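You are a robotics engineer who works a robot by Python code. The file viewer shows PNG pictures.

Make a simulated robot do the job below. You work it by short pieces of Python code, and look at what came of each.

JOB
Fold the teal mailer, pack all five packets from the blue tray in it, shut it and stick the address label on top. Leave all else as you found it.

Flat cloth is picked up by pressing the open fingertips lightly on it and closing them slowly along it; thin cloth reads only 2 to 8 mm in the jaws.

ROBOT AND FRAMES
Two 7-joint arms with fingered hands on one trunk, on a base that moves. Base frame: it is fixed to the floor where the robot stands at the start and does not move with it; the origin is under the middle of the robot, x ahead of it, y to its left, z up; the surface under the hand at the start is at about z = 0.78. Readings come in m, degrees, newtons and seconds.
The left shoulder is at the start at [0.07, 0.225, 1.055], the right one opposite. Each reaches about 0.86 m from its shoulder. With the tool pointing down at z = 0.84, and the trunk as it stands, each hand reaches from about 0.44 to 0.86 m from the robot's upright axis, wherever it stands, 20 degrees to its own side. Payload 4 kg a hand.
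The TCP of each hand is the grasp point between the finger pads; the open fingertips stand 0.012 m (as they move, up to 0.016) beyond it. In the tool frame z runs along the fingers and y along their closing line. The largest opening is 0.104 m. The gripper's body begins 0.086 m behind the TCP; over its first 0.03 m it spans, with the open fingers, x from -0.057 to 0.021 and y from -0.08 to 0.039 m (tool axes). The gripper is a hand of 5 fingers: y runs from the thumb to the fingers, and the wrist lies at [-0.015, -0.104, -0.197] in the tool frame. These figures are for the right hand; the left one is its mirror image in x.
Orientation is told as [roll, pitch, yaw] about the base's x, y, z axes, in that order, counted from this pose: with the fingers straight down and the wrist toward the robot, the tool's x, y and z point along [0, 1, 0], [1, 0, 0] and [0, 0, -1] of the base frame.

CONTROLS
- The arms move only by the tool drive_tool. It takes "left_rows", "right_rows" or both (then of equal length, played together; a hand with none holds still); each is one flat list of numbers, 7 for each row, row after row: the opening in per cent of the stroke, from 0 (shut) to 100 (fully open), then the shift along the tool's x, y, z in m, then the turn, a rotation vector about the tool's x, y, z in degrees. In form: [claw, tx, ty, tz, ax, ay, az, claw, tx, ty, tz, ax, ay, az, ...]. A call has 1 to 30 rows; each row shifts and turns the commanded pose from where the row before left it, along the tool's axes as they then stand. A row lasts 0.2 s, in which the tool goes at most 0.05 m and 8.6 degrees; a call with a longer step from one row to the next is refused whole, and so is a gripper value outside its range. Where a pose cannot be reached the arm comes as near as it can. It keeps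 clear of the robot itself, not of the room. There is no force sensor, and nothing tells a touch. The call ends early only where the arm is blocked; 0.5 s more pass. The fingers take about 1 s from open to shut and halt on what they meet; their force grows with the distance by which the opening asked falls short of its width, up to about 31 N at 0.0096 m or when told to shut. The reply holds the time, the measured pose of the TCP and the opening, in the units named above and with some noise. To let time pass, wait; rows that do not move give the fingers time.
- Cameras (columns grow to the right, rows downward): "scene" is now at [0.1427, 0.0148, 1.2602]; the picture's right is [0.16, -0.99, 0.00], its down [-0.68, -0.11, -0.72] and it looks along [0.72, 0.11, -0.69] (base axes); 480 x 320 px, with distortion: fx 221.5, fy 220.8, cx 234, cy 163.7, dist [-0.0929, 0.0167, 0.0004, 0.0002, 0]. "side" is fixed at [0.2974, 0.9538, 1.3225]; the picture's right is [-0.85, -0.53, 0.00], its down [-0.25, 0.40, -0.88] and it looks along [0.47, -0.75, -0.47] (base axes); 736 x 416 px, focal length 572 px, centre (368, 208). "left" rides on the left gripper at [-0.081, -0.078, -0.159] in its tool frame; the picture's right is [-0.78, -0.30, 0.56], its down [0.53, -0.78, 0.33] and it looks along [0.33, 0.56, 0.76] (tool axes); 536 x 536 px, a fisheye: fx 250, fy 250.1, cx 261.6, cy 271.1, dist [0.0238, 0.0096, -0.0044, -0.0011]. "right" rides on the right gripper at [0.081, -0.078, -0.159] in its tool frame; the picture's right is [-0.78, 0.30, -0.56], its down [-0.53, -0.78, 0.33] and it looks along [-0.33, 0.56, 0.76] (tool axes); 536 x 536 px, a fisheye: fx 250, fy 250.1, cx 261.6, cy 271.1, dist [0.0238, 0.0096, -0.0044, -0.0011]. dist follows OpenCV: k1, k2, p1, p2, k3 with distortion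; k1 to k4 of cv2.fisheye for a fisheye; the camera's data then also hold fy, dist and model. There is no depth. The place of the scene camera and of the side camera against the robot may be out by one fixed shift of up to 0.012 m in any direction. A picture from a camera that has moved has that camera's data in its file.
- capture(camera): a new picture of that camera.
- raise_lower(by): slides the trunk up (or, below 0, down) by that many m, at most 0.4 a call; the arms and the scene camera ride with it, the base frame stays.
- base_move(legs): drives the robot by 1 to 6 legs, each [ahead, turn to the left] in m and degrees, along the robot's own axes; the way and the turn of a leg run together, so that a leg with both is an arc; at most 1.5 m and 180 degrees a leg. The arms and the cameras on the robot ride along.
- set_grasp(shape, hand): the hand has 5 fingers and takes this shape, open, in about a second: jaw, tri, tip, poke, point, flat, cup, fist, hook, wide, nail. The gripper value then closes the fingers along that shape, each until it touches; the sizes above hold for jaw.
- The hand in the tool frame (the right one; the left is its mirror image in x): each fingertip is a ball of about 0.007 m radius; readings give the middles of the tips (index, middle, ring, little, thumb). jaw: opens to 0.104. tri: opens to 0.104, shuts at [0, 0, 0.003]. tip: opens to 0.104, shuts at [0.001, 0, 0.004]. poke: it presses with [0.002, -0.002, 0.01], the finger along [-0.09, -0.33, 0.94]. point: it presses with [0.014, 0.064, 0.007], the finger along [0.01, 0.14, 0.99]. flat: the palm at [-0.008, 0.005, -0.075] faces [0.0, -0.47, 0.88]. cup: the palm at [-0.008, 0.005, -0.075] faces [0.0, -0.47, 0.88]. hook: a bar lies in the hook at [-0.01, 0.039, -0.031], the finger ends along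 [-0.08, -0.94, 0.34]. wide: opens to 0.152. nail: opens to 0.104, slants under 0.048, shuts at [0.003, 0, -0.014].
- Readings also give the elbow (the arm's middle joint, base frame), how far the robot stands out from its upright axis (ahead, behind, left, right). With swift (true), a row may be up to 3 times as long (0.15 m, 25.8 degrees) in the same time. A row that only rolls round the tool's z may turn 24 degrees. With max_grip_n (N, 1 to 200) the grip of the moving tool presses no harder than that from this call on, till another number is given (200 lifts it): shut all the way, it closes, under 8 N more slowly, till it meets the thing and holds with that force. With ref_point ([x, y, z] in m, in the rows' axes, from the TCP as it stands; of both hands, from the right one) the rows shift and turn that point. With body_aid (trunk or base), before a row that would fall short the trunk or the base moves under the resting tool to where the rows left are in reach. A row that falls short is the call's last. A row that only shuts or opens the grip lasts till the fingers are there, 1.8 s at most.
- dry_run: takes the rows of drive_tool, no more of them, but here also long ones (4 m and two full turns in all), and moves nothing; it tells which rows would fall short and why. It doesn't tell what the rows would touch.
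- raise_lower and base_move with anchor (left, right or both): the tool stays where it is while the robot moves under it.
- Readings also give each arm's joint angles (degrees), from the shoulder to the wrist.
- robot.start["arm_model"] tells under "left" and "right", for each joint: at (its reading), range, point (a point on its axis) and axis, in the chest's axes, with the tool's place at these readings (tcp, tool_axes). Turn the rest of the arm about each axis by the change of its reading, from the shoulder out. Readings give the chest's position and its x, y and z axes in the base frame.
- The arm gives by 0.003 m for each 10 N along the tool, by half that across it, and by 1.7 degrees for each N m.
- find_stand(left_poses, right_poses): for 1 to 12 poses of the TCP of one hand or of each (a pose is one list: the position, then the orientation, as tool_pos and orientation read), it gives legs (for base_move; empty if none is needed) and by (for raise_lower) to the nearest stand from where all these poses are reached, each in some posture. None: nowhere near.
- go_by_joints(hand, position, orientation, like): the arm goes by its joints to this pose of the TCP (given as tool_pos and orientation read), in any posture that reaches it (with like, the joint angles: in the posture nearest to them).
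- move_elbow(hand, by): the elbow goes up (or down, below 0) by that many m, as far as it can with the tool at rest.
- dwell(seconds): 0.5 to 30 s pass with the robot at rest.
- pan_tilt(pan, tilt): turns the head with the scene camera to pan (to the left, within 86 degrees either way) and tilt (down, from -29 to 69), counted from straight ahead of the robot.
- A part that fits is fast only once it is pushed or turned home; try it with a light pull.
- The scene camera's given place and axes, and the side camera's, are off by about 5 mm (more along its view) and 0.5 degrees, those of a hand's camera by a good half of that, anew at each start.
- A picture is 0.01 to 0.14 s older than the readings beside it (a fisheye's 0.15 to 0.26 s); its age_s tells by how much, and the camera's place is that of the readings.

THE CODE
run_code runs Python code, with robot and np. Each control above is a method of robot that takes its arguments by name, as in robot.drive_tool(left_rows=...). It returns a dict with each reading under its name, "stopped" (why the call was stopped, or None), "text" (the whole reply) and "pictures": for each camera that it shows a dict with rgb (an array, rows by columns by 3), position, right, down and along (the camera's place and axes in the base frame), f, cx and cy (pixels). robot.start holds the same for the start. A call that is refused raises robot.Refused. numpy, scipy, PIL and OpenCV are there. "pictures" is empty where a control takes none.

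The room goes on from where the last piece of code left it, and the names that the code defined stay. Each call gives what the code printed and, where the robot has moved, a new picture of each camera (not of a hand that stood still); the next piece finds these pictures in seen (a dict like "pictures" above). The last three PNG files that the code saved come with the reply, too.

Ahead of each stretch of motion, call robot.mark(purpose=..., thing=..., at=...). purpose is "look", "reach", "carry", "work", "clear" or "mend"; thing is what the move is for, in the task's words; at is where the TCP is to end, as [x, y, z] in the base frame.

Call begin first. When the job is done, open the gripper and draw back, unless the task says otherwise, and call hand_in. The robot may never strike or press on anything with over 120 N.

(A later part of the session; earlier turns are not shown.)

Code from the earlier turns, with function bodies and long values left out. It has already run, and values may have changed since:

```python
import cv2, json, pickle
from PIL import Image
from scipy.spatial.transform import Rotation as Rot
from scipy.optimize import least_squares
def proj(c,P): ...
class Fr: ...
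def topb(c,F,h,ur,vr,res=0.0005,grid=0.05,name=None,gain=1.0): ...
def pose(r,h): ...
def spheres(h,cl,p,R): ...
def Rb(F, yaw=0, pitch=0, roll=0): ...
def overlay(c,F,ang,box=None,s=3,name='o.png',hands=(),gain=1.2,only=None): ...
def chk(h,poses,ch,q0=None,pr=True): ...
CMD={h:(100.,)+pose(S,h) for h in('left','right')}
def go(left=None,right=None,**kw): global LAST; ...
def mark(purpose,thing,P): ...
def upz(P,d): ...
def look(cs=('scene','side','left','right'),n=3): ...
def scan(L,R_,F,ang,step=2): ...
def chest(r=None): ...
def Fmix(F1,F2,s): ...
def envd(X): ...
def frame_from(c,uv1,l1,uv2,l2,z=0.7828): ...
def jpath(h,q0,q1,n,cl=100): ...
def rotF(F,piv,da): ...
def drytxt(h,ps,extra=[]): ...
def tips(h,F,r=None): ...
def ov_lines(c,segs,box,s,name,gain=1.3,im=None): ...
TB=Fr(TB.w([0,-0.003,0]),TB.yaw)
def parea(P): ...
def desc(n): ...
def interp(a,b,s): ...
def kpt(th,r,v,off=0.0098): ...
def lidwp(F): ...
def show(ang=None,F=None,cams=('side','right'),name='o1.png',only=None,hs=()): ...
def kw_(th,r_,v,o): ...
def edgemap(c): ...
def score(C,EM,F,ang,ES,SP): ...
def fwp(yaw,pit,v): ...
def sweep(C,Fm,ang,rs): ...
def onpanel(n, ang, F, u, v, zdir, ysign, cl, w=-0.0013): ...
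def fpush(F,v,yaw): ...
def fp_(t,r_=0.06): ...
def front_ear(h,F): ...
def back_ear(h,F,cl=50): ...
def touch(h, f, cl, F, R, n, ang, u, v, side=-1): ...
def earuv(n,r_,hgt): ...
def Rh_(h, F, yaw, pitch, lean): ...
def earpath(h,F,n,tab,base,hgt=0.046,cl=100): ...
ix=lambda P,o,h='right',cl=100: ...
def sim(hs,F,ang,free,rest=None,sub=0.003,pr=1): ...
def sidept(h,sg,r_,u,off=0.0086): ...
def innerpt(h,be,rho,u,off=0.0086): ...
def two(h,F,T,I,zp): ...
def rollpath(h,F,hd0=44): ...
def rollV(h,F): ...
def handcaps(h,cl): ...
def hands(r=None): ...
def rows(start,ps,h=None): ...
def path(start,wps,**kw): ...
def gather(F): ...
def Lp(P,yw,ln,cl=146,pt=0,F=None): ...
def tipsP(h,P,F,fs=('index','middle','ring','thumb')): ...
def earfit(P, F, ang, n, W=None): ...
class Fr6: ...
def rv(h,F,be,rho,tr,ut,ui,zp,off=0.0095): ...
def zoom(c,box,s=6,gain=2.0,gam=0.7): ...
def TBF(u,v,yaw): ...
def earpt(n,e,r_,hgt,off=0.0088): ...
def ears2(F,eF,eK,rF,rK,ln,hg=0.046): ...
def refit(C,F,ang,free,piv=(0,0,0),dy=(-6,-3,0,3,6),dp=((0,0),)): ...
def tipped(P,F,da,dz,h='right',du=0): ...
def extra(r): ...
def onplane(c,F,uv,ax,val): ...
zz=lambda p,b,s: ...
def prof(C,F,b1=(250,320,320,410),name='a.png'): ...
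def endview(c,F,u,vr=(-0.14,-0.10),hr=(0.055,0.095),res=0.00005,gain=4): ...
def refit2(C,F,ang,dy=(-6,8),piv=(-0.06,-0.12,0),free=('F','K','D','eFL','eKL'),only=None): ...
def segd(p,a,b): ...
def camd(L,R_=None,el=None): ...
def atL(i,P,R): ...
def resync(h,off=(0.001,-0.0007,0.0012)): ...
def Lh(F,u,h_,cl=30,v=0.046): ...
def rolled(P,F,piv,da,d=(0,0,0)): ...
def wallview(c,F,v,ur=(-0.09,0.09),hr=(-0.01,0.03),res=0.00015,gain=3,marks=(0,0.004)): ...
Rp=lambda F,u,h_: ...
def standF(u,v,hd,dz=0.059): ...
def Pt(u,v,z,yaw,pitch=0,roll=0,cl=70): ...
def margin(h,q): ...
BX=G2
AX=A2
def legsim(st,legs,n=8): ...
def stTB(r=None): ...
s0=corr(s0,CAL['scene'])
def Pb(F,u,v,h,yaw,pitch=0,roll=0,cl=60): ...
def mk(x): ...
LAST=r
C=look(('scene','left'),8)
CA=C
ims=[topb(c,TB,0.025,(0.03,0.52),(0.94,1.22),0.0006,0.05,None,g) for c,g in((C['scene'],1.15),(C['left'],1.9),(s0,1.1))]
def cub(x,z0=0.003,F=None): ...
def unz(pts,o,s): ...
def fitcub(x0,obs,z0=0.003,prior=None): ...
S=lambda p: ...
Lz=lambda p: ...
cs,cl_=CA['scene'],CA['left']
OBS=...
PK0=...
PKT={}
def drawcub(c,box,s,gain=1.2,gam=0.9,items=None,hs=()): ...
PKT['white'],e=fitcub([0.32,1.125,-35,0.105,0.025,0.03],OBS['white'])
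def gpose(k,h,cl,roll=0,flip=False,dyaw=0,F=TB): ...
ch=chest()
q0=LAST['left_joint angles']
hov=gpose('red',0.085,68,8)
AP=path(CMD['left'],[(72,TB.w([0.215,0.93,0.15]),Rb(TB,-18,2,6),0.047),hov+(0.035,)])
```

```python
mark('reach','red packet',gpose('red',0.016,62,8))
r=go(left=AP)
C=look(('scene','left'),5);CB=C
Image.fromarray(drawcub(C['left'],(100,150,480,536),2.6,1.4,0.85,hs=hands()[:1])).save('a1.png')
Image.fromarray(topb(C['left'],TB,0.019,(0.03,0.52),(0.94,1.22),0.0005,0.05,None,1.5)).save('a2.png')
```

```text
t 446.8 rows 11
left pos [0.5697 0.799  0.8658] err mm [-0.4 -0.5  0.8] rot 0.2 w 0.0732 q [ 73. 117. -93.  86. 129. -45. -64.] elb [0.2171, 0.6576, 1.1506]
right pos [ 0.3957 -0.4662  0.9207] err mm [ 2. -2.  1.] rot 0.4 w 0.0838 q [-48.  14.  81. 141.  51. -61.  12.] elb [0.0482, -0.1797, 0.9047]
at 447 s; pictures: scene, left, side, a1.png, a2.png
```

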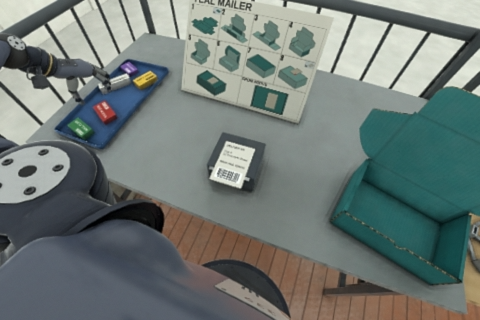

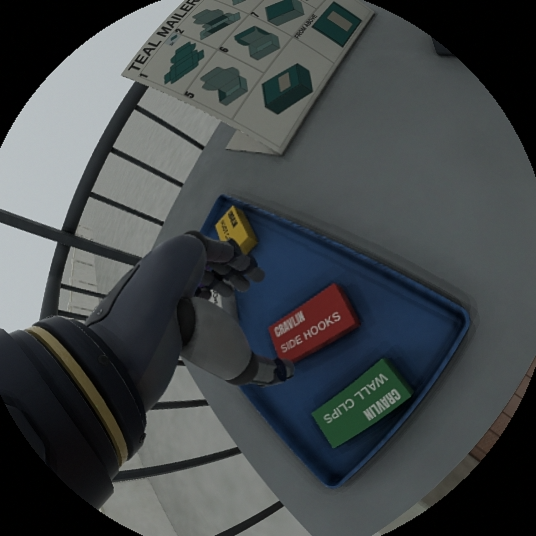

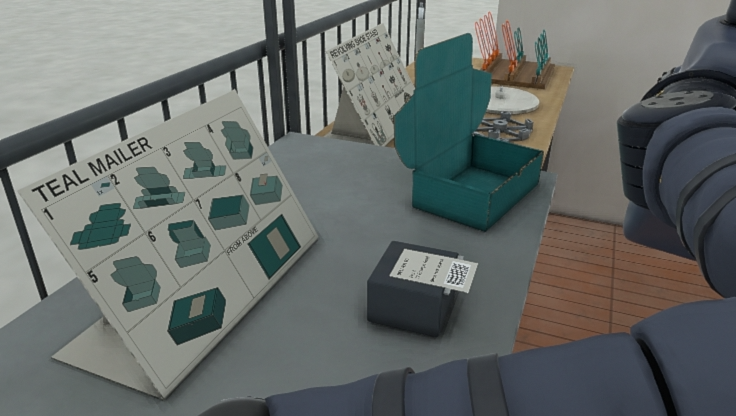

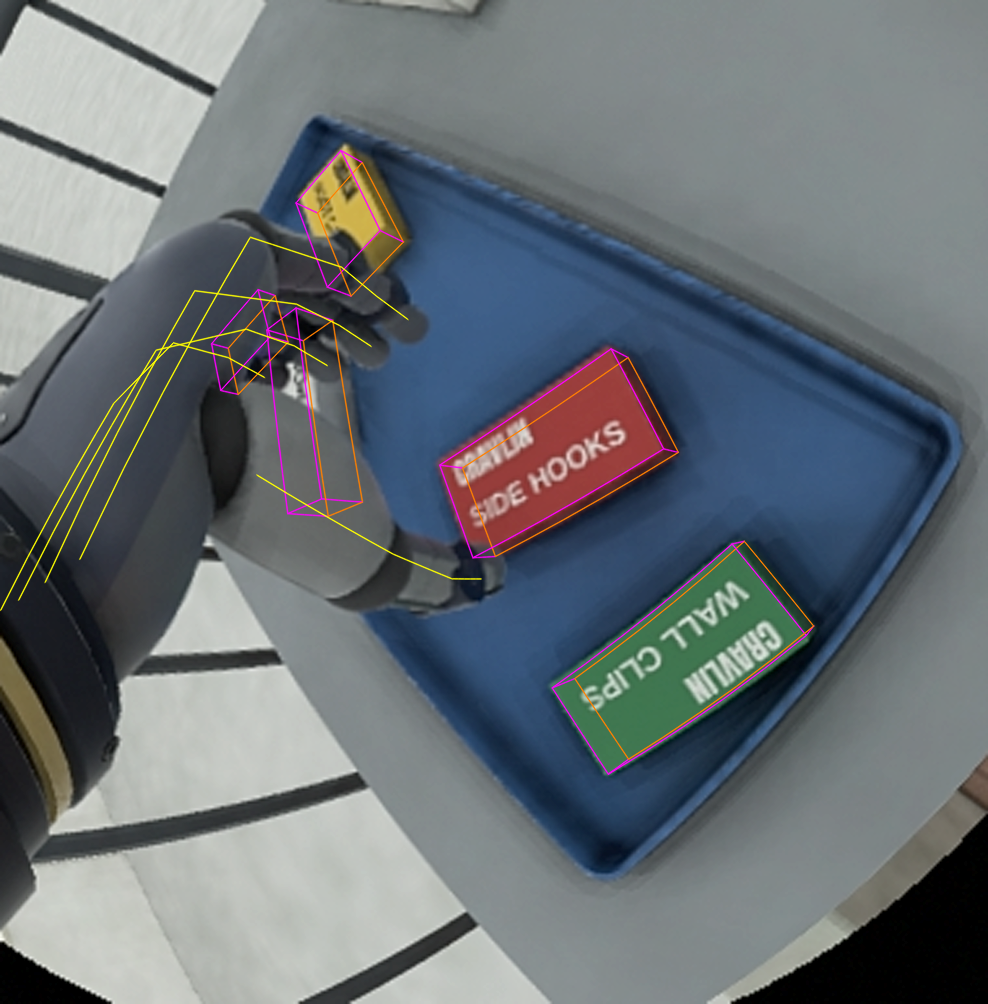

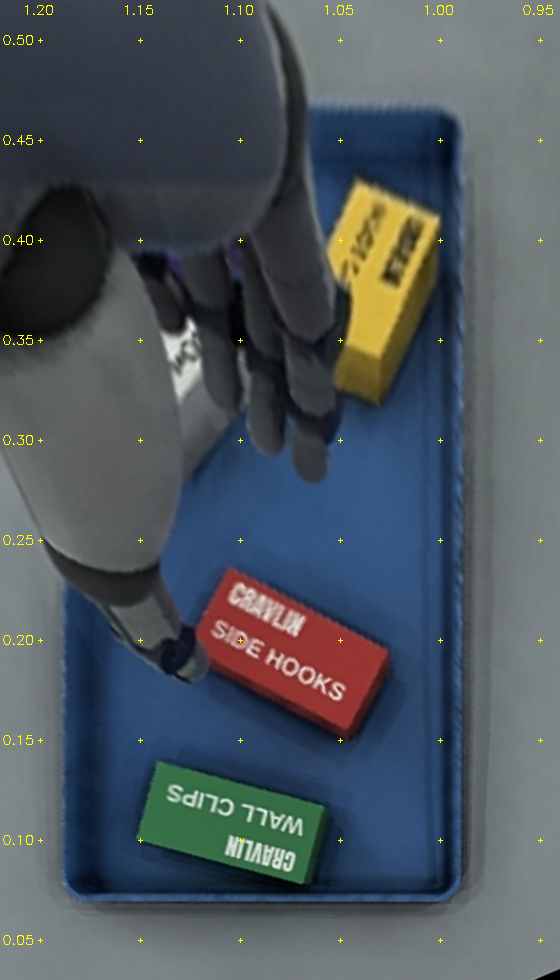

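```python
def edgefit(x0,cams,z0=0.003,freez=False,prior=(100,100,0.1,100,100,100),pr=True,F=None,rngs=(3,2,1.5),mask=None):
    # silhouette edges of a cuboid, colour gradient
    F=F or TB;x=np.r_[x0,z0];xs=x.copy()
    faces=[(0,1,2,3),(0,1,5,4),(1,2,6,5),(2,3,7,6),(3,0,4,7),(4,5,6,7)]
    for rg in rngs:
        M=[]
        for c,hs in cams:
            P=cub(x[:6],x[6],F);cen=P.mean(0);vis=[(P[list(f)].mean(0)-cen)@(c['position']-P[list(f)].mean(0))>0 for f in faces]
            cnt={}
            for f,v in zip(faces,vis):
                if v:
                    for a,b in zip(f,f[1:]+f[:1]): cnt[tuple(sorted((a,b)))]=cnt.get(tuple(sorted((a,b))),0)+1
            im=cv2.GaussianBlur(c['rgb'].astype(np.float32),(0,0),0.6);im=im/(im.sum(-1,keepdims=True)+40)*255
            if hs:
                X=np.vstack([spheres(*h)[0] for h in hs]);rr=np.concatenate([spheres(*h)[1] for h in hs]);keep=np.concatenate([[n!='cam' for n in spheres(*h)[2]] for h in hs]);X=X[keep];rr=rr[keep]
            for (a,b),k in cnt.items():
                if k!=1: continue
                n=max(2,int(np.linalg.norm(proj(c,P[a])-proj(c,P[b]))/1.5))
                for s in np.linspace(0.12,0.88,n):
                    p=P[a]*(1-s)+P[b]*s
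                    if hs:
                        d=p-c['position'];L=np.linalg.norm(d);d=d/L;w=X-c['position'];t=w@d
                        if ((np.linalg.norm(w-t[:,None]*d,axis=1)<rr*1.15+0.003)&(t<L)).any(): continue
                    uv=proj(c,p);t=proj(c,p+(P[b]-P[a])*0.01)-uv;t/=np.linalg.norm(t);nn=np.array([-t[1],t[0]])
                    if not(3<uv[0]<im.shape[1]-4 and 3<uv[1]<im.shape[0]-4): continue
                    ds=np.arange(-rg-0.5,rg+0.51,0.25);q=(uv+ds[:,None]*nn).astype(np.float32)
                    v=cv2.remap(im,q[None,:,0],q[None,:,1],cv2.INTER_CUBIC)[0];g=np.linalg.norm(v[4:]-v[:-4],axis=1);i=g.argmax()
                    if 0<i<len(g)-1 and g[i]>4: M.append((c,a,b,s,uv+ds[i+2]*nn,nn))
        def f(y):
            z=y[6] if freez else z0;P=cub(y[:6],z,F)
            return np.r_[[(proj(c,P[a]*(1-s)+P[b]*s)-uv)@nn for c,a,b,s,uv,nn in M],(y[:6]-xs[:6])*prior,(y[6]-xs[6])*100]
        s_=least_squares(f,x,x_scale=[.01,.01,5,.01,.01,.01,.01],loss='soft_l1',f_scale=0.4);x=s_.x
    if pr: print(np.round(x,4),'n',len(M),'med %.2f'%np.median(abs(s_.fun)))
    return x
HA=[('left',80,)+pose(dict(left_tool_pos=[0.7246,0.4227,0.9703],left_orientation=[-0.1,-4.8,11.6]),'left')];HB=hands()[:1]
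for k in('red','green'):
    print(k)
    edgefit(PKT[k],[(CA['left'],HA),(CB['left'],HB)],freez=True)
    edgefit(PKT[k],[(CB['scene'],None),(CB['left'],HB)],freez=True)
    edgefit(PKT[k],[(CB['scene'],None),(CA['left'],HA),(CB['left'],HB)],freez=True)
    edgefit(PKT[k],[(CB['left'],HB)])
for k in('yellow','white','purple'):
    print(k);edgefit(PKT[k],[(CB['scene'],None),(CB['left'],HB)])
```

```text
red
[ 0.1947  1.0759 62.3987  0.0895  0.0445  0.0203  0.0028] n 179 med 0.21
[ 0.1954  1.0772 62.374   0.0939  0.046   0.0157  0.0057] n 189 med 0.22
[ 0.1954  1.0771 62.4422  0.0927  0.0451  0.0185  0.0036] n 228 med 0.23
[ 0.1943  1.076  62.4445  0.0896  0.0439  0.0217  0.003 ] n 142 med 0.21
green
[ 0.1084  1.1041 74.8715  0.0849  0.0406  0.0199  0.0025] n 239 med 0.20
[ 0.1077  1.1019 74.8759  0.0817  0.0395  0.0231  0.0057] n 232 med 0.05
[ 0.1083  1.1037 74.8584  0.0846  0.0405  0.0198  0.0036] n 285 med 0.22
[ 0.1079  1.1027 74.8525  0.0822  0.0398  0.0241  0.003 ] n 186 med 0.03
yellow
[  0.3793   1.0386 -25.9475   0.0744   0.0503   0.0234   0.003 ] n 77 med 0.23
white
[  0.3246   1.1321 -35.8378   0.1147   0.0317   0.0306   0.003 ] n 58 med 0.26
purple
[ 0.429   1.154  65.6226  0.0573  0.0404  0.0185  0.003 ] n 27 med 0.22
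at 447 s; pictures: none, as the robot has not moved
```

```python
PKT['red']=np.array([0.1946,1.0762,62.4,0.090,0.044,0.021]);PKT['green']=np.array([0.108,1.103,74.9,0.083,0.040,0.022])
def grasp(k,h,cl,roll,yaw=None,dx=0.004,dy=0):
    u,v,az,L,W,H=PKT[k];yaw=az%180-90 if yaw is None else yaw;G_=Fr(TB.w([u,v,0]),TB.yaw+yaw)
    return (cl,G_.w([dy,-dx,h]),Rb(G_,0,0,roll))
def placeP(u,v,h,cl,roll,yaw=-90,dx=0.004):
    G_=Fr(BX.w([u,v,0]),BX.yaw+yaw);return (cl,np.r_[G_.w([0,-dx,0])[:2],0.78+h],Rb(G_,0,0,roll))
def wc(P,cl): return (cl,)+tuple(P[1:3])
def carry(g,pl,ymid=None):
    y0=np.degrees(np.arctan2(*(TB.R.T@g[2][:,1])[[1,0]]));y1=np.degrees(np.arctan2(*(TB.R.T@pl[2][:,1])[[1,0]]))
    Ry=lambda s:Rot.from_euler('z',(y1-y0)*s,degrees=True).as_matrix()@g[2]
    a=TB.l(g[1]);b=BX.l(pl[1])
    return [upz(g,0.03)+(0.015,),(g[0],TB.w([a[0]*0.6+0.4*0.23,min(a[1]-0.10,0.96),0.125]),Ry(0.10),0.045),(g[0],TB.w([0.275,0.68,0.16]),Ry(0.45),0.048),
            (g[0],BX.w([0.0,0.24,0.148]),Ry(0.8),0.048),(g[0],BX.w([b[0],b[1]+0.015,0.125]),pl[2],0.045),(g[0],BX.w([b[0],b[1],0.075]),pl[2],0.03),upz(wc(pl,g[0]),0.012)+(0.025,),wc(pl,g[0])+(0.007,)]
g=grasp('red',0.017,60,8);pl=placeP(0.008,-0.058,0.0175,0,8)
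DN=path(CMD['left'],[upz(g,0.018)+(0.025,),g+(0.01,)])
CR=path(wc(g,0),carry(wc(g,0),pl))
print(len(DN),len(CR));print(drytxt('left',DN+CR))
q,e=chk('left',(DN+CR)[::3],chest(),LAST['left_joint angles'])
scan([wc(P,52) for P in CR],None,BX,AX,2)
```

```text
4 33
every row is in reach
   [ 75. 116. -99.  86. 131. -41. -67.] err 0 mm 0 deg elbow [0.22 0.66 1.14]
   [  79.  114. -107.   84.  134.  -37.  -72.] err 0 mm 0 deg elbow [0.23 0.66 1.13]
   [ 75. 117. -98.  88. 130. -41. -66.] err 0 mm 0 deg elbow [0.22 0.66 1.15]
   [ 67. 120. -81. 107. 118. -43. -47.] err 0 mm 0 deg elbow [0.21 0.65 1.17]
   [ 66. 109. -71. 115. 106. -48. -31.] err 0 mm 0 deg elbow [0.27 0.67 1.16]
   [ 71.  90. -66. 117.  96. -56. -20.] err 0 mm 0 deg elbow [0.37 0.68 1.12]
   [ 74.  74. -67. 122.  89. -61. -12.] err 0 mm 0 deg elbow [0.45 0.65 1.09]
   [ 77.  54. -71. 121.  84. -64.  -7.] err 0 mm 0 deg elbow [0.54 0.59 1.07]
   [ 79.  32. -75. 113.  78. -65.  -3.] err 0 mm 0 deg elbow [0.62 0.49 1.06]
   [ 81.   9. -79.  94.  77. -63.  -6.] err 0 mm 0 deg elbow [0.65 0.36 1.07]
   [ 84.  -4. -85.  79.  81. -56. -10.] err 0 mm 0 deg elbow [0.64 0.28 1.08]
   [ 77.  -6. -90.  74.  77. -50. -12.] err 0 mm 0 deg elbow [0.63 0.27 1.04]
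   [ 74.  -7. -92.  73.  75. -47. -13.] err 0 mm 0 deg elbow [0.63 0.27 1.03]
0 []  cam-cam 981
2 []  cam-cam 974
4 []  cam-cam 916
6 []  cam-cam 862
8 []  cam-cam 814
10 []  cam-cam 767
12 []  cam-cam 715
14 []  cam-cam 657
16 []  palm-cam 589
18 []  palm-cam 517
20 []  palm-cam 446
22 []  palm-cam 377
24 []  palm-cam 327
26 []  cam-cam 305
28 []  cam-cam 296
30 []  cam-cam 302
32 ['base:indexT 3', 'table:indexT 6']  cam-cam 305
32 ['base:indexT 3', 'table:indexT 6']  cam-cam 305
at 447 s; pictures: scene, side
```

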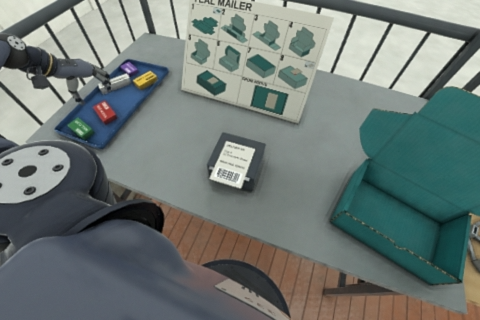

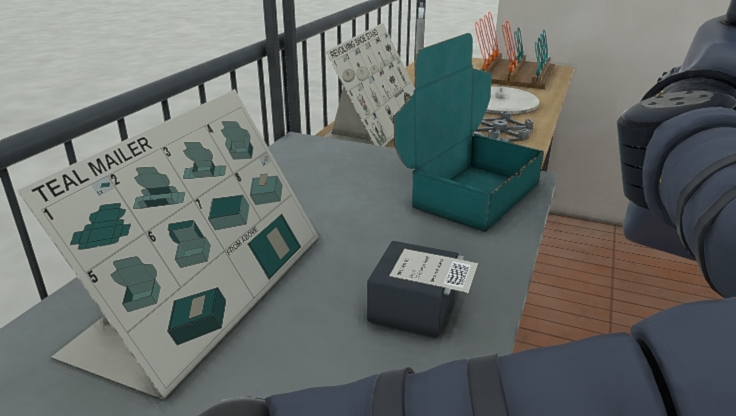

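```python
mark('reach','red packet',g)
r=go(left=DN)
r=go(left=[wc(g,0)],max_grip_n=12)
C=look(('left',),2)
print(tips('left',TB))
Image.fromarray(drawcub(C['left'],(150,170,430,450),3,1.5,0.85,hs=hands()[:1])).save('a1.png')
```

```text
t 447.9 rows 4
left pos [0.5683 0.7941 0.7972] err mm [-0.1 -1.6  0.2] rot 0.4 w 0.0632 q [  79.  114. -107.   84.  133.  -36.  -71.] elb [0.2289, 0.6663, 1.1313]
right pos [ 0.3958 -0.4658  0.921 ] err mm [ 2.1 -1.6  1.3] rot 0.5 w 0.0838 q [-48.  14.  81. 141.  51. -61.  12.] elb [0.0502, -0.1812, 0.9]
t 449.4 rows 1
left pos [0.5681 0.794  0.7974] err mm [-0.3 -1.7  0.4] rot 0.3 w 0.0392 q [  79.  114. -107.   85.  133.  -36.  -71.] elb [0.2306, 0.6664, 1.132]
right pos [ 0.3958 -0.4658  0.921 ] err mm [ 2.1 -1.6  1.3] rot 0.5 w 0.0838 q [-48.  14.  81. 141.  51. -61.  12.] elb [0.0502, -0.1812, 0.9]
[[0.2129 1.0544 0.013 ]
 [0.2207 1.0696 0.0151]
 [0.2272 1.0822 0.021 ]
 [0.2305 1.0966 0.035 ]
 [0.1656 1.0845 0.0145]]
at 449 s; pictures: scene, left, side, a1.png
```

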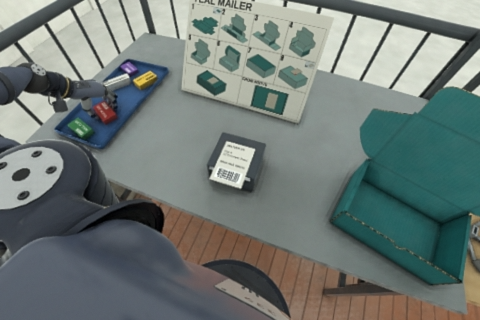

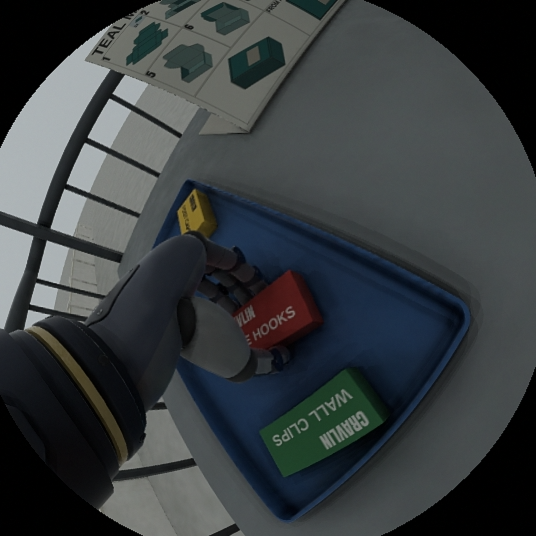

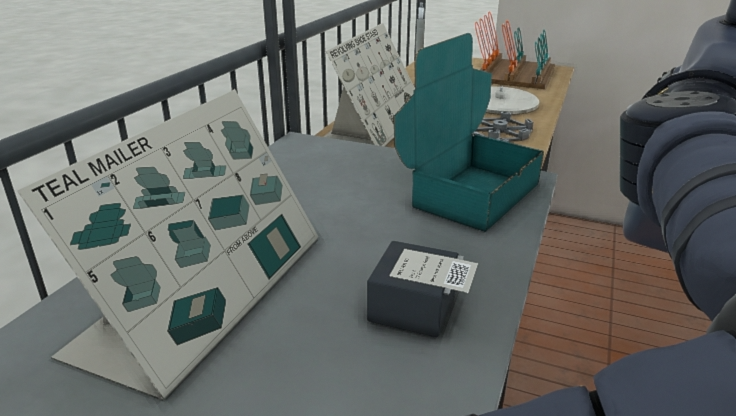

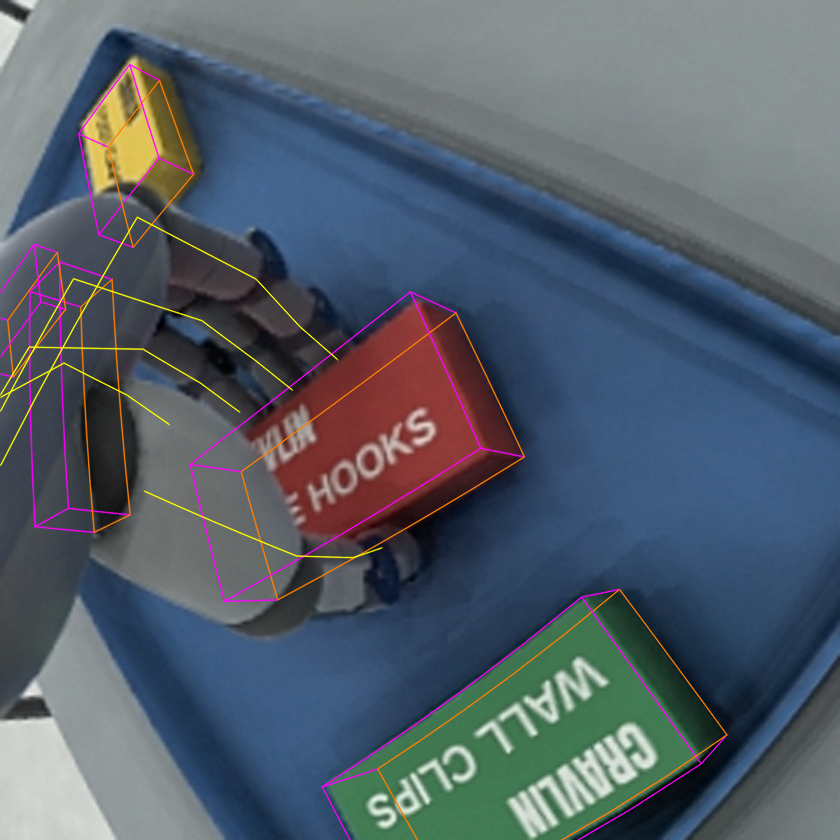

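```python
def inhand(k,r=None):
    p,R=pose(r or LAST,'left');return (cub(PKT[k],0.0033)-p)@R
IH=inhand('red')
W_=carry(wc(g,0),pl)
CR1=path(CMD['left'],W_[:4]+[(0,BX.w([BX.l(pl[1])[0],BX.l(pl[1])[1]+0.003,0.11]),pl[2],0.04)])
mark('carry','red packet',pl)
r=go(left=CR1)
C=look(('scene','left','side'),2)
p,R=pose(LAST,'left')
Image.fromarray(overlay(C['left'],BX,AX,(0,0,536,536),1.6,None,(),1.4)).save('a1.png')
Image.fromarray(drawcub(C['left'],(150,170,430,450),3,1.5,0.85,items=[IH@R.T+p])).save('a2.png')
print(BX.l(IH@R.T+p))
```

```text
t 455.7 rows 28
left pos [ 0.6873 -0.1408  0.8939] err mm [ 2.2 -1.5  1.1] rot 0.4 w 0.0365 q [ 78.  -6. -80.  77.  75. -60. -11.] elb [0.633, 0.2701, 1.0567]
right pos [ 0.3958 -0.4666  0.922 ] err mm [ 2.1 -2.4  2.3] rot 0.5 w 0.0838 q [-48.  13.  80. 140.  50. -60.  12.] elb [0.0527, -0.1799, 0.9036]
[[ 0.0569 -0.0337  0.118 ]
 [ 0.0571 -0.0777  0.1184]
 [-0.0329 -0.0782  0.1181]
 [-0.0331 -0.0342  0.1177]
 [ 0.0569 -0.0339  0.097 ]
 [ 0.0572 -0.0779  0.0974]
 [-0.0328 -0.0783  0.0971]
 [-0.0331 -0.0343  0.0967]]
at 456 s; pictures: scene, left, side, a1.png, a2.png
```

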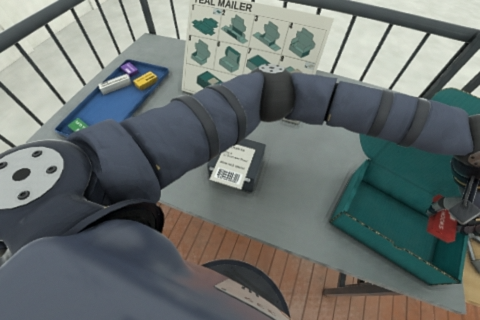

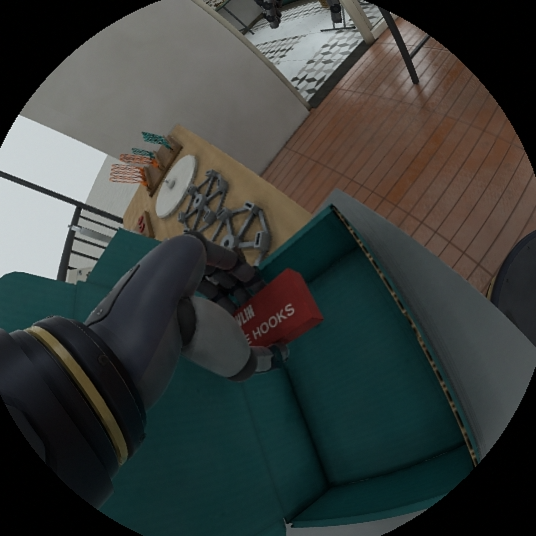

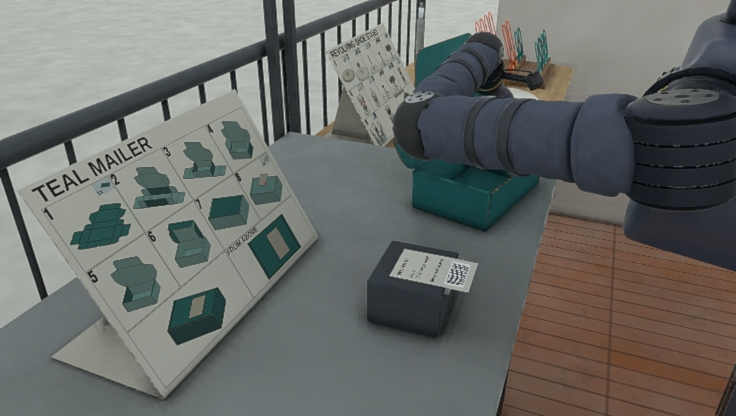

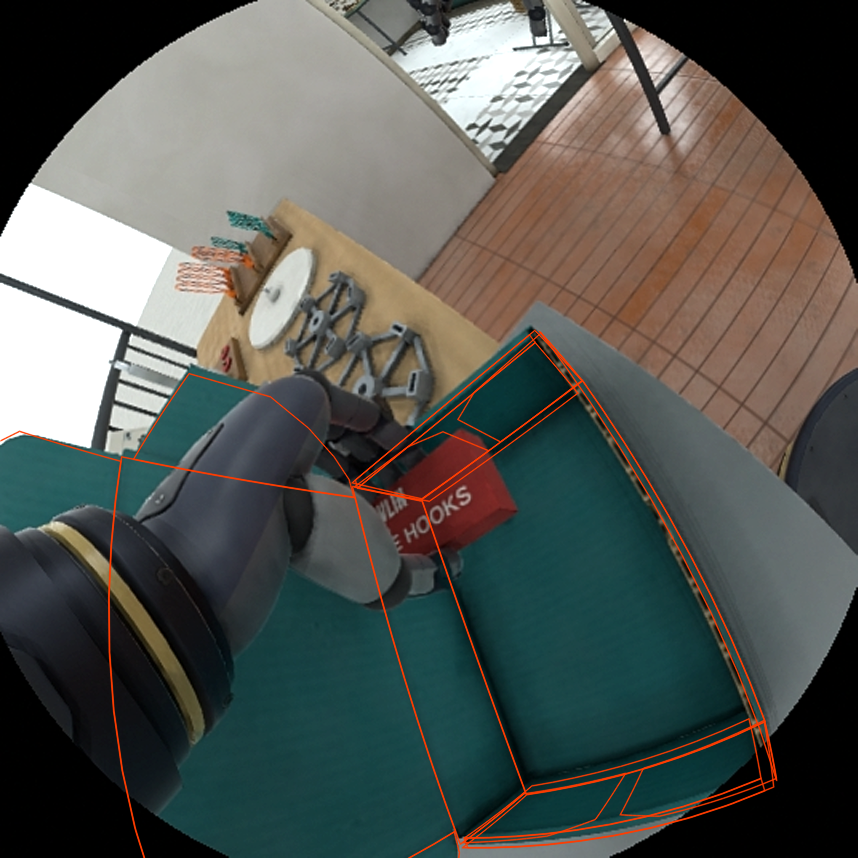

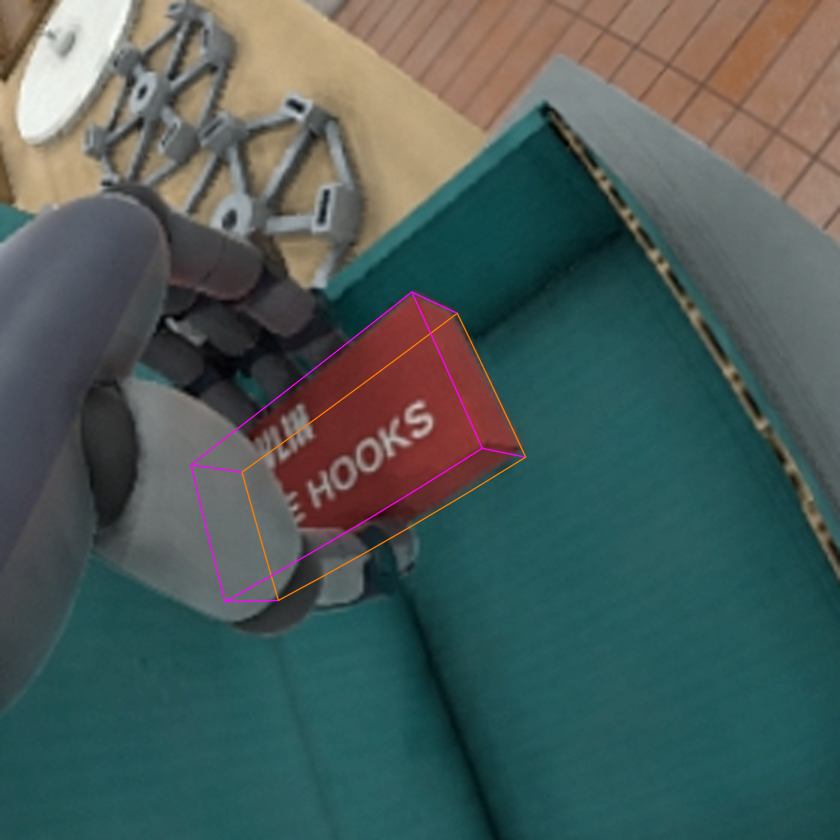

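```python
PKT['white']=np.array([0.3255,1.133,-35.8,0.110,0.027,0.028]);PKT['yellow']=np.array([0.382,1.039,-24,0.075,0.045,0.022]);PKT['purple']=np.array([0.422,1.143,65.7,0.058,0.039,0.017])
def yawof(P): return np.degrees(np.arctan2(*(TB.R.T@P[2][:,1])[[1,0]]))
def back(pl,hv,cl):
    I=lambda s:interp(pl,hv,s)[2] if abs(yawof(hv)-yawof(pl))<150 else None
    y0,y1=yawof(pl),yawof(hv);Rl=Rot.from_euler('z',y0-y1,degrees=True).as_matrix()@hv[2]
    Ry=lambda s:Rot.from_euler('z',(y1-y0)*s,degrees=True).as_matrix()@interp(pl,(0,pl[1],Rl),s)[2]
    b=BX.l(pl[1]);a=TB.l(hv[1])
    return [upz(wc(pl,cl),0.025)+(0.015,),(cl,BX.w([b[0],b[1]+0.004,0.10]),pl[2],0.035),(cl,BX.w([0.0,b[1]+0.09,0.135]),Ry(0.06),0.045),(cl,BX.w([0.0,0.28,0.148]),Ry(0.25),0.048),
            ((cl+hv[0])/2,TB.w([0.275,0.70,0.155]),Ry(0.52),0.048),(hv[0],TB.w([a[0]*0.45+0.55*0.25,0.95,0.135]),Ry(0.85),0.048),hv+(0.035,)]
pl=placeP(0.007,-0.058,0.0170,0,8)
PL=path(CMD['left'],[upz(pl,0.05)+(0.03,),upz(pl,0.012)+(0.022,),pl+(0.007,)])
hv=grasp('white',0.09,52,0,dx=0.014)
BK=path(wc(pl,52),back(pl,hv,52))
print(len(PL),len(BK),drytxt('left',PL+BK))
chk('left',BK[::3]+[hv],chest(),LAST['left_joint angles']);scan(BK,None,BX,AX,3)
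print(min(envd(spheres('left',*P)[0])['card'].min() for P in BK))
```

```text
5 30 every row is in reach
   [ 71.  -6. -86.  74.  70. -53. -14.] err 0 mm 0 deg elbow [0.63 0.27 1.01]
   [ 78.  -4. -81.  80.  75. -60. -10.] err 0 mm 0 deg elbow [0.64 0.28 1.05]
   [ 79.  18. -77. 106.  68. -67.  11.] err 0 mm 0 deg elbow [0.64 0.41 1.06]
   [ 77.  41. -73. 122.  67. -69.  21.] err 0 mm 0 deg elbow [0.59 0.53 1.06]
   [ 75.  64. -70. 129.  68. -68.  27.] err 0 mm 0 deg elbow [0.5  0.62 1.08]
   [ 74.  82. -70. 129.  67. -66.  35.] err 0 mm 0 deg elbow [0.41 0.67 1.11]
   [ 73.  94. -71. 125.  66. -64.  42.] err 0 mm 0 deg elbow [0.34 0.68 1.12]
   [ 72. 102. -74. 120.  62. -65.  55.] err 0 mm 0 deg elbow [0.3  0.68 1.14]
   [ 71. 103. -76. 107.  60. -65.  61.] err 0 mm 0 deg elbow [0.29 0.68 1.14]
   [ 70.  98. -78.  88.  60. -61.  62.] err 0 mm 0 deg elbow [0.32 0.68 1.13]
   [ 69.  92. -79.  71.  62. -58.  59.] err 0 mm 0 deg elbow [0.36 0.68 1.12]
0 []  cam-cam 302
3 []  cam-cam 302
6 []  cam-cam 383
9 []  cam-cam 476
12 []  cam-cam 562
15 []  cam-cam 645
18 []  cam-cam 727
21 []  cam-cam 809
24 []  cam-cam 907
27 []  wrist-cam 996
29 []  wrist-cam 1055
0.04049966386989251
at 456 s; pictures: scene, side
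```

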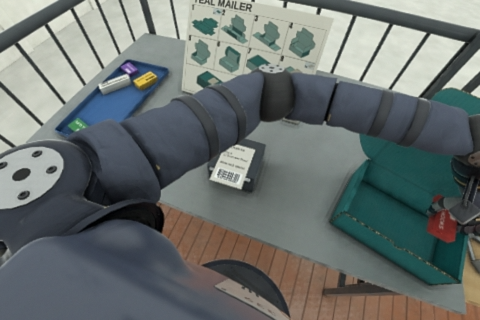

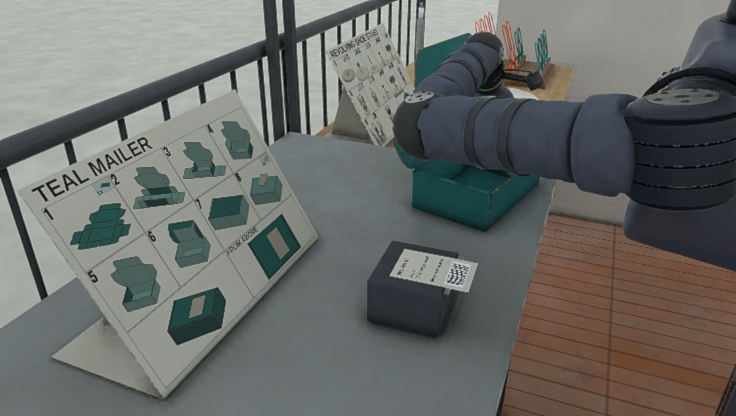

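```python
mark('carry','red packet',pl)
r=go(left=PL)
if not r['stopped']:
    mark('clear','red packet',upz(pl,0.09))
    r=go(left=[wc(pl,52)])
    print('open',r['left_width'])
    if r['left_width']>0.046:
        r=go(left=BK[:5])
        mark('reach','white packet',hv)
        r=go(left=BK[5:])
C=look(('scene','left'),5);CC=C
Image.fromarray(drawcub(C['left'],(100,120,480,500),2.6,1.4,0.85,hs=hands()[:1])).save('a1.png')
Image.fromarray(topb(C['left'],TB,0.022,(0.20,0.52),(0.94,1.22),0.00035,0.05,None,1.5)).save('a2.png')
```

```text
t 457.0 rows 5
left pos [ 0.6841 -0.143   0.7985] err mm [ 0.2 -0.7  1.5] rot 0.4 w 0.0366 q [ 72.  -6. -89.  73.  73. -49. -14.] elb [0.6257, 0.2678, 1.0151]
right pos [ 0.3956 -0.4671  0.9218] err mm [ 1.9 -2.9  2.1] rot 0.5 w 0.0838 q [-48.  14.  80. 140.  51. -60.  12.] elb [0.0527, -0.1799, 0.9036]
t 458.4 rows 1
left pos [ 0.6842 -0.143   0.7982] err mm [ 0.3 -0.7  1.2] rot 0.4 w 0.0541 q [ 72.  -6. -89.  73.  73. -49. -14.] elb [0.6243, 0.2691, 1.0168]
right pos [ 0.3956 -0.467   0.9218] err mm [ 1.9 -2.8  2.1] rot 0.5 w 0.0838 q [-48.  13.  80. 140.  51. -60.  12.] elb [0.0527, -0.1799, 0.9036]
open 0.0541
t 460.7 rows 5
left pos [ 0.6876 -0.0854  0.9139] err mm [1.2 1.6 3. ] rot 0.4 w 0.0549 q [ 86.   4. -87.  89.  79. -56.  -0.] elb [0.6538, 0.3244, 1.0962]
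right pos [ 0.3955 -0.4673  0.9212] err mm [ 1.8 -3.1  1.5] rot 0.4 w 0.0838 q [-48.  13.  80. 140.  50. -60.  12.] elb [0.0527, -0.1799, 0.9036]
t 466.8 rows 25
left pos [0.7008 0.8724 0.8709] err mm [ 0.4 -1.2  0.9] rot 0.5 w 0.0549 q [ 79.  92. -88.  71.  62. -59.  59.] elb [0.3549, 0.6754, 1.1141]
right pos [ 0.3952 -0.4663  0.9214] err mm [ 1.5 -2.1  1.7] rot 0.5 w 0.0838 q [-48.  14.  81. 141.  51. -61.  12.] elb [0.0515, -0.1799, 0.9018]
at 467 s; pictures: scene, left, side, a1.png, a2.png
```

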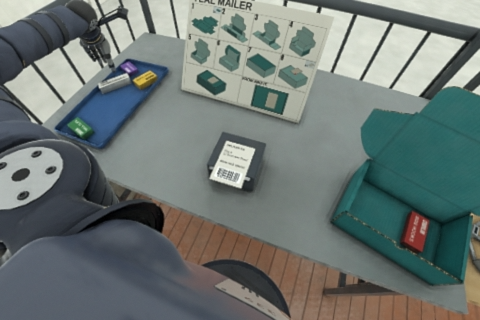

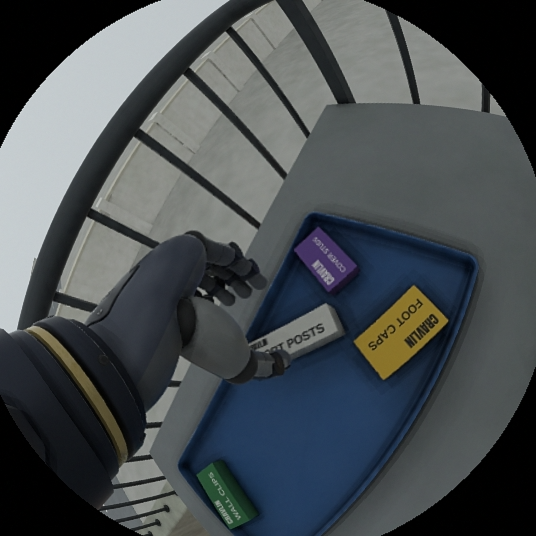

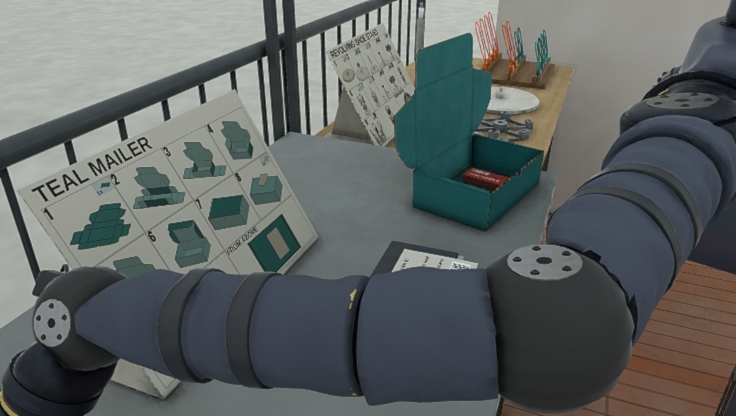

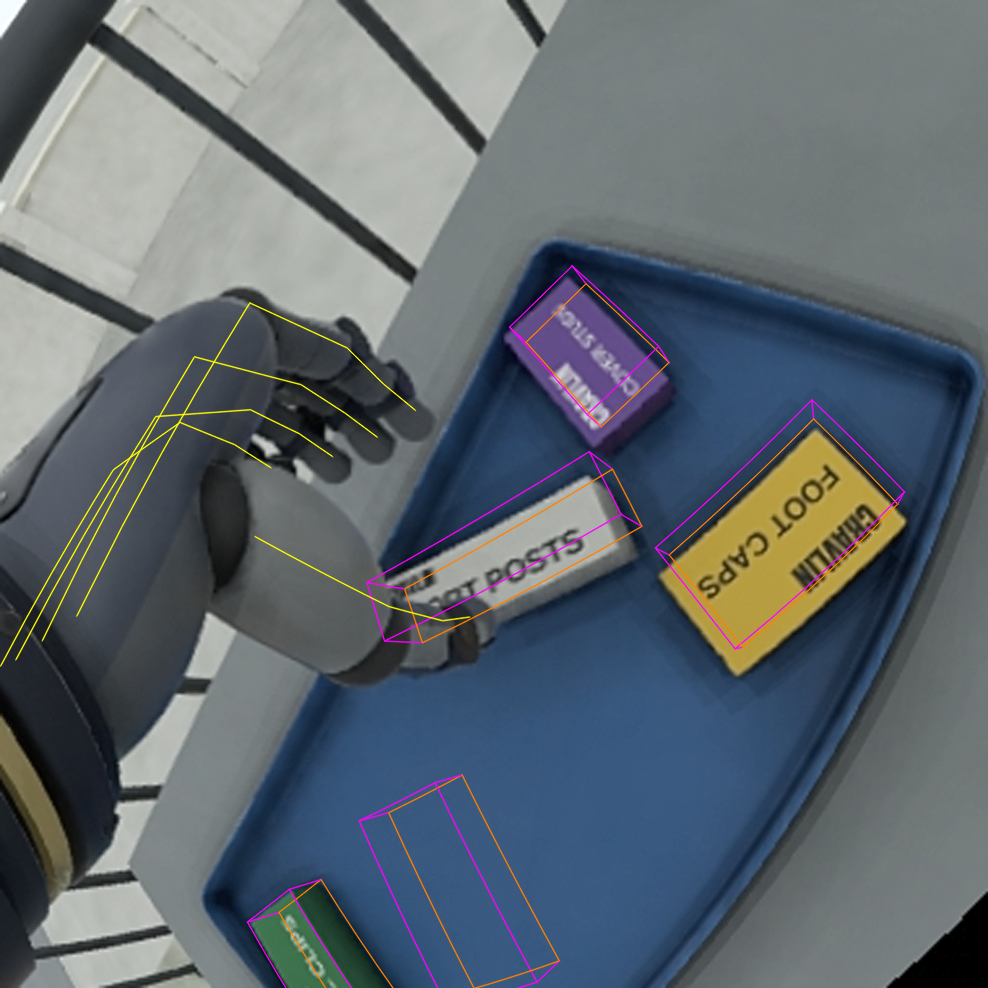

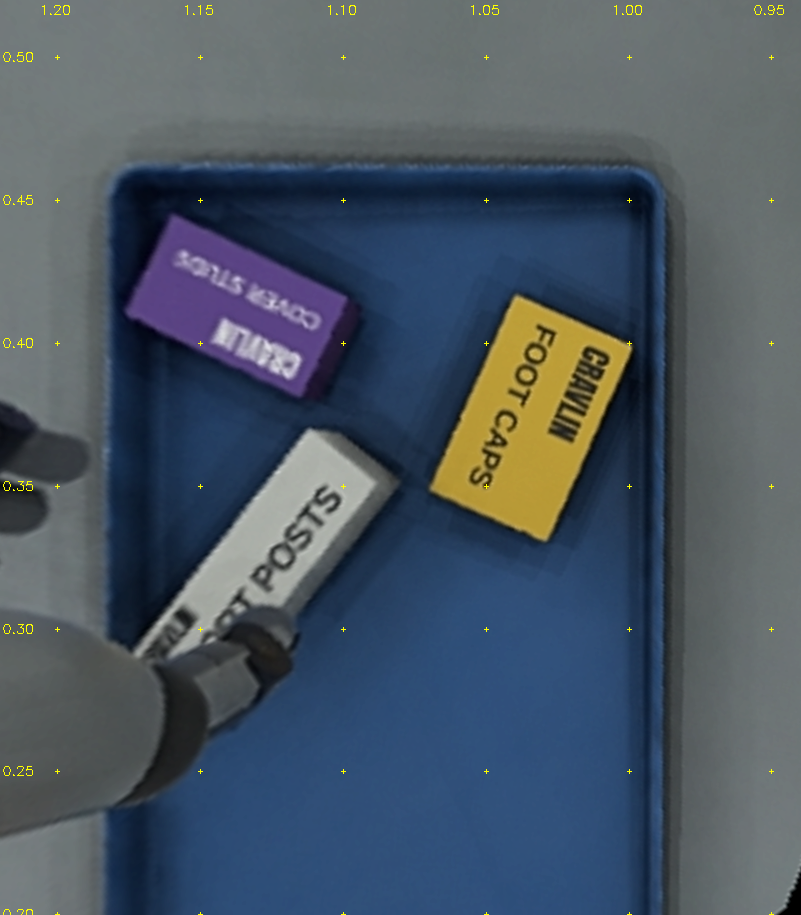

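```python
Z=lambda p:unz(p,(100,120),2.6);HC=hands()[:1];cc=CC['left']
O2=dict(purple=[(cc,Z([(567,278),(506,338),(596,443),(661,376)]),Z([(675,392),(615,457)]))],
 yellow=[(cc,Z([(814,431),(660,577),(737,676),(907,518)]),[]),(CB['left'],unz([(346,145),(298,198)],(100,150),2.6),unz([(411,247)],(100,150),2.6))],
 white=[(cc,Z([(587,477),(620,543)]),Z([(640,558),(606,494)]))])
for k,d in(('purple',(-0.008,-0.006)),('yellow',(-0.008,-0.005)),('white',(-0.01,-0.006))):
    x0=PKT[k].copy();x0[:2]+=d
    if k=='white': x0[5]=0.03
    x,e=fitcub(x0,O2[k]+(OBS[k] if k=='white' else []),prior=np.array([10,10,0.05,60,60,60]));print(k,np.round(x,4),e)
    x=edgefit(x,[(cc,HC)]+([(CB['left'],HB)] if k=='yellow' else []),rngs=(2,1.5))
    x2=edgefit(x[:6],[(cc,HC),(CC['scene'],None)],rngs=(2,1.5))
    PKT[k]=x[:6]
PKT.pop('red',None)
Image.fromarray(drawcub(cc,(220,190,480,400),4,1.5,0.85)).save('a1.png')
Image.fromarray(drawcub(CC['scene'],(60,50,180,160),8)).save('a2.png')
```

```text
purple [ 0.4128  1.1363 65.7827  0.0645  0.036   0.0215] 0.6094928937023283
[ 0.4128  1.1366 64.4462  0.0632  0.0394  0.0248  0.003 ] n 128 med 0.13
[ 0.4121  1.1351 64.5457  0.0601  0.0388  0.0291  0.003 ] n 148 med 0.20
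yellow [  0.3735   1.0345 -23.4365   0.0734   0.0426   0.0231] 1.0491845733487433
[  0.374    1.0353 -23.7941   0.0747   0.0422   0.0254   0.003 ] n 168 med 0.09
[  0.3737   1.0349 -23.7504   0.0728   0.0405   0.031    0.003 ] n 160 med 0.17
white [  0.3195   1.1276 -37.5119   0.1034   0.0281   0.031 ] 0.8848980741394914
[  0.3201   1.1285 -38.1775   0.1034   0.0302   0.0287   0.003 ] n 96 med 0.03
[  0.3183   1.1286 -38.2959   0.1068   0.0281   0.0342   0.003 ] n 142 med 0.23
at 467 s; pictures: a1.png, a2.png
```

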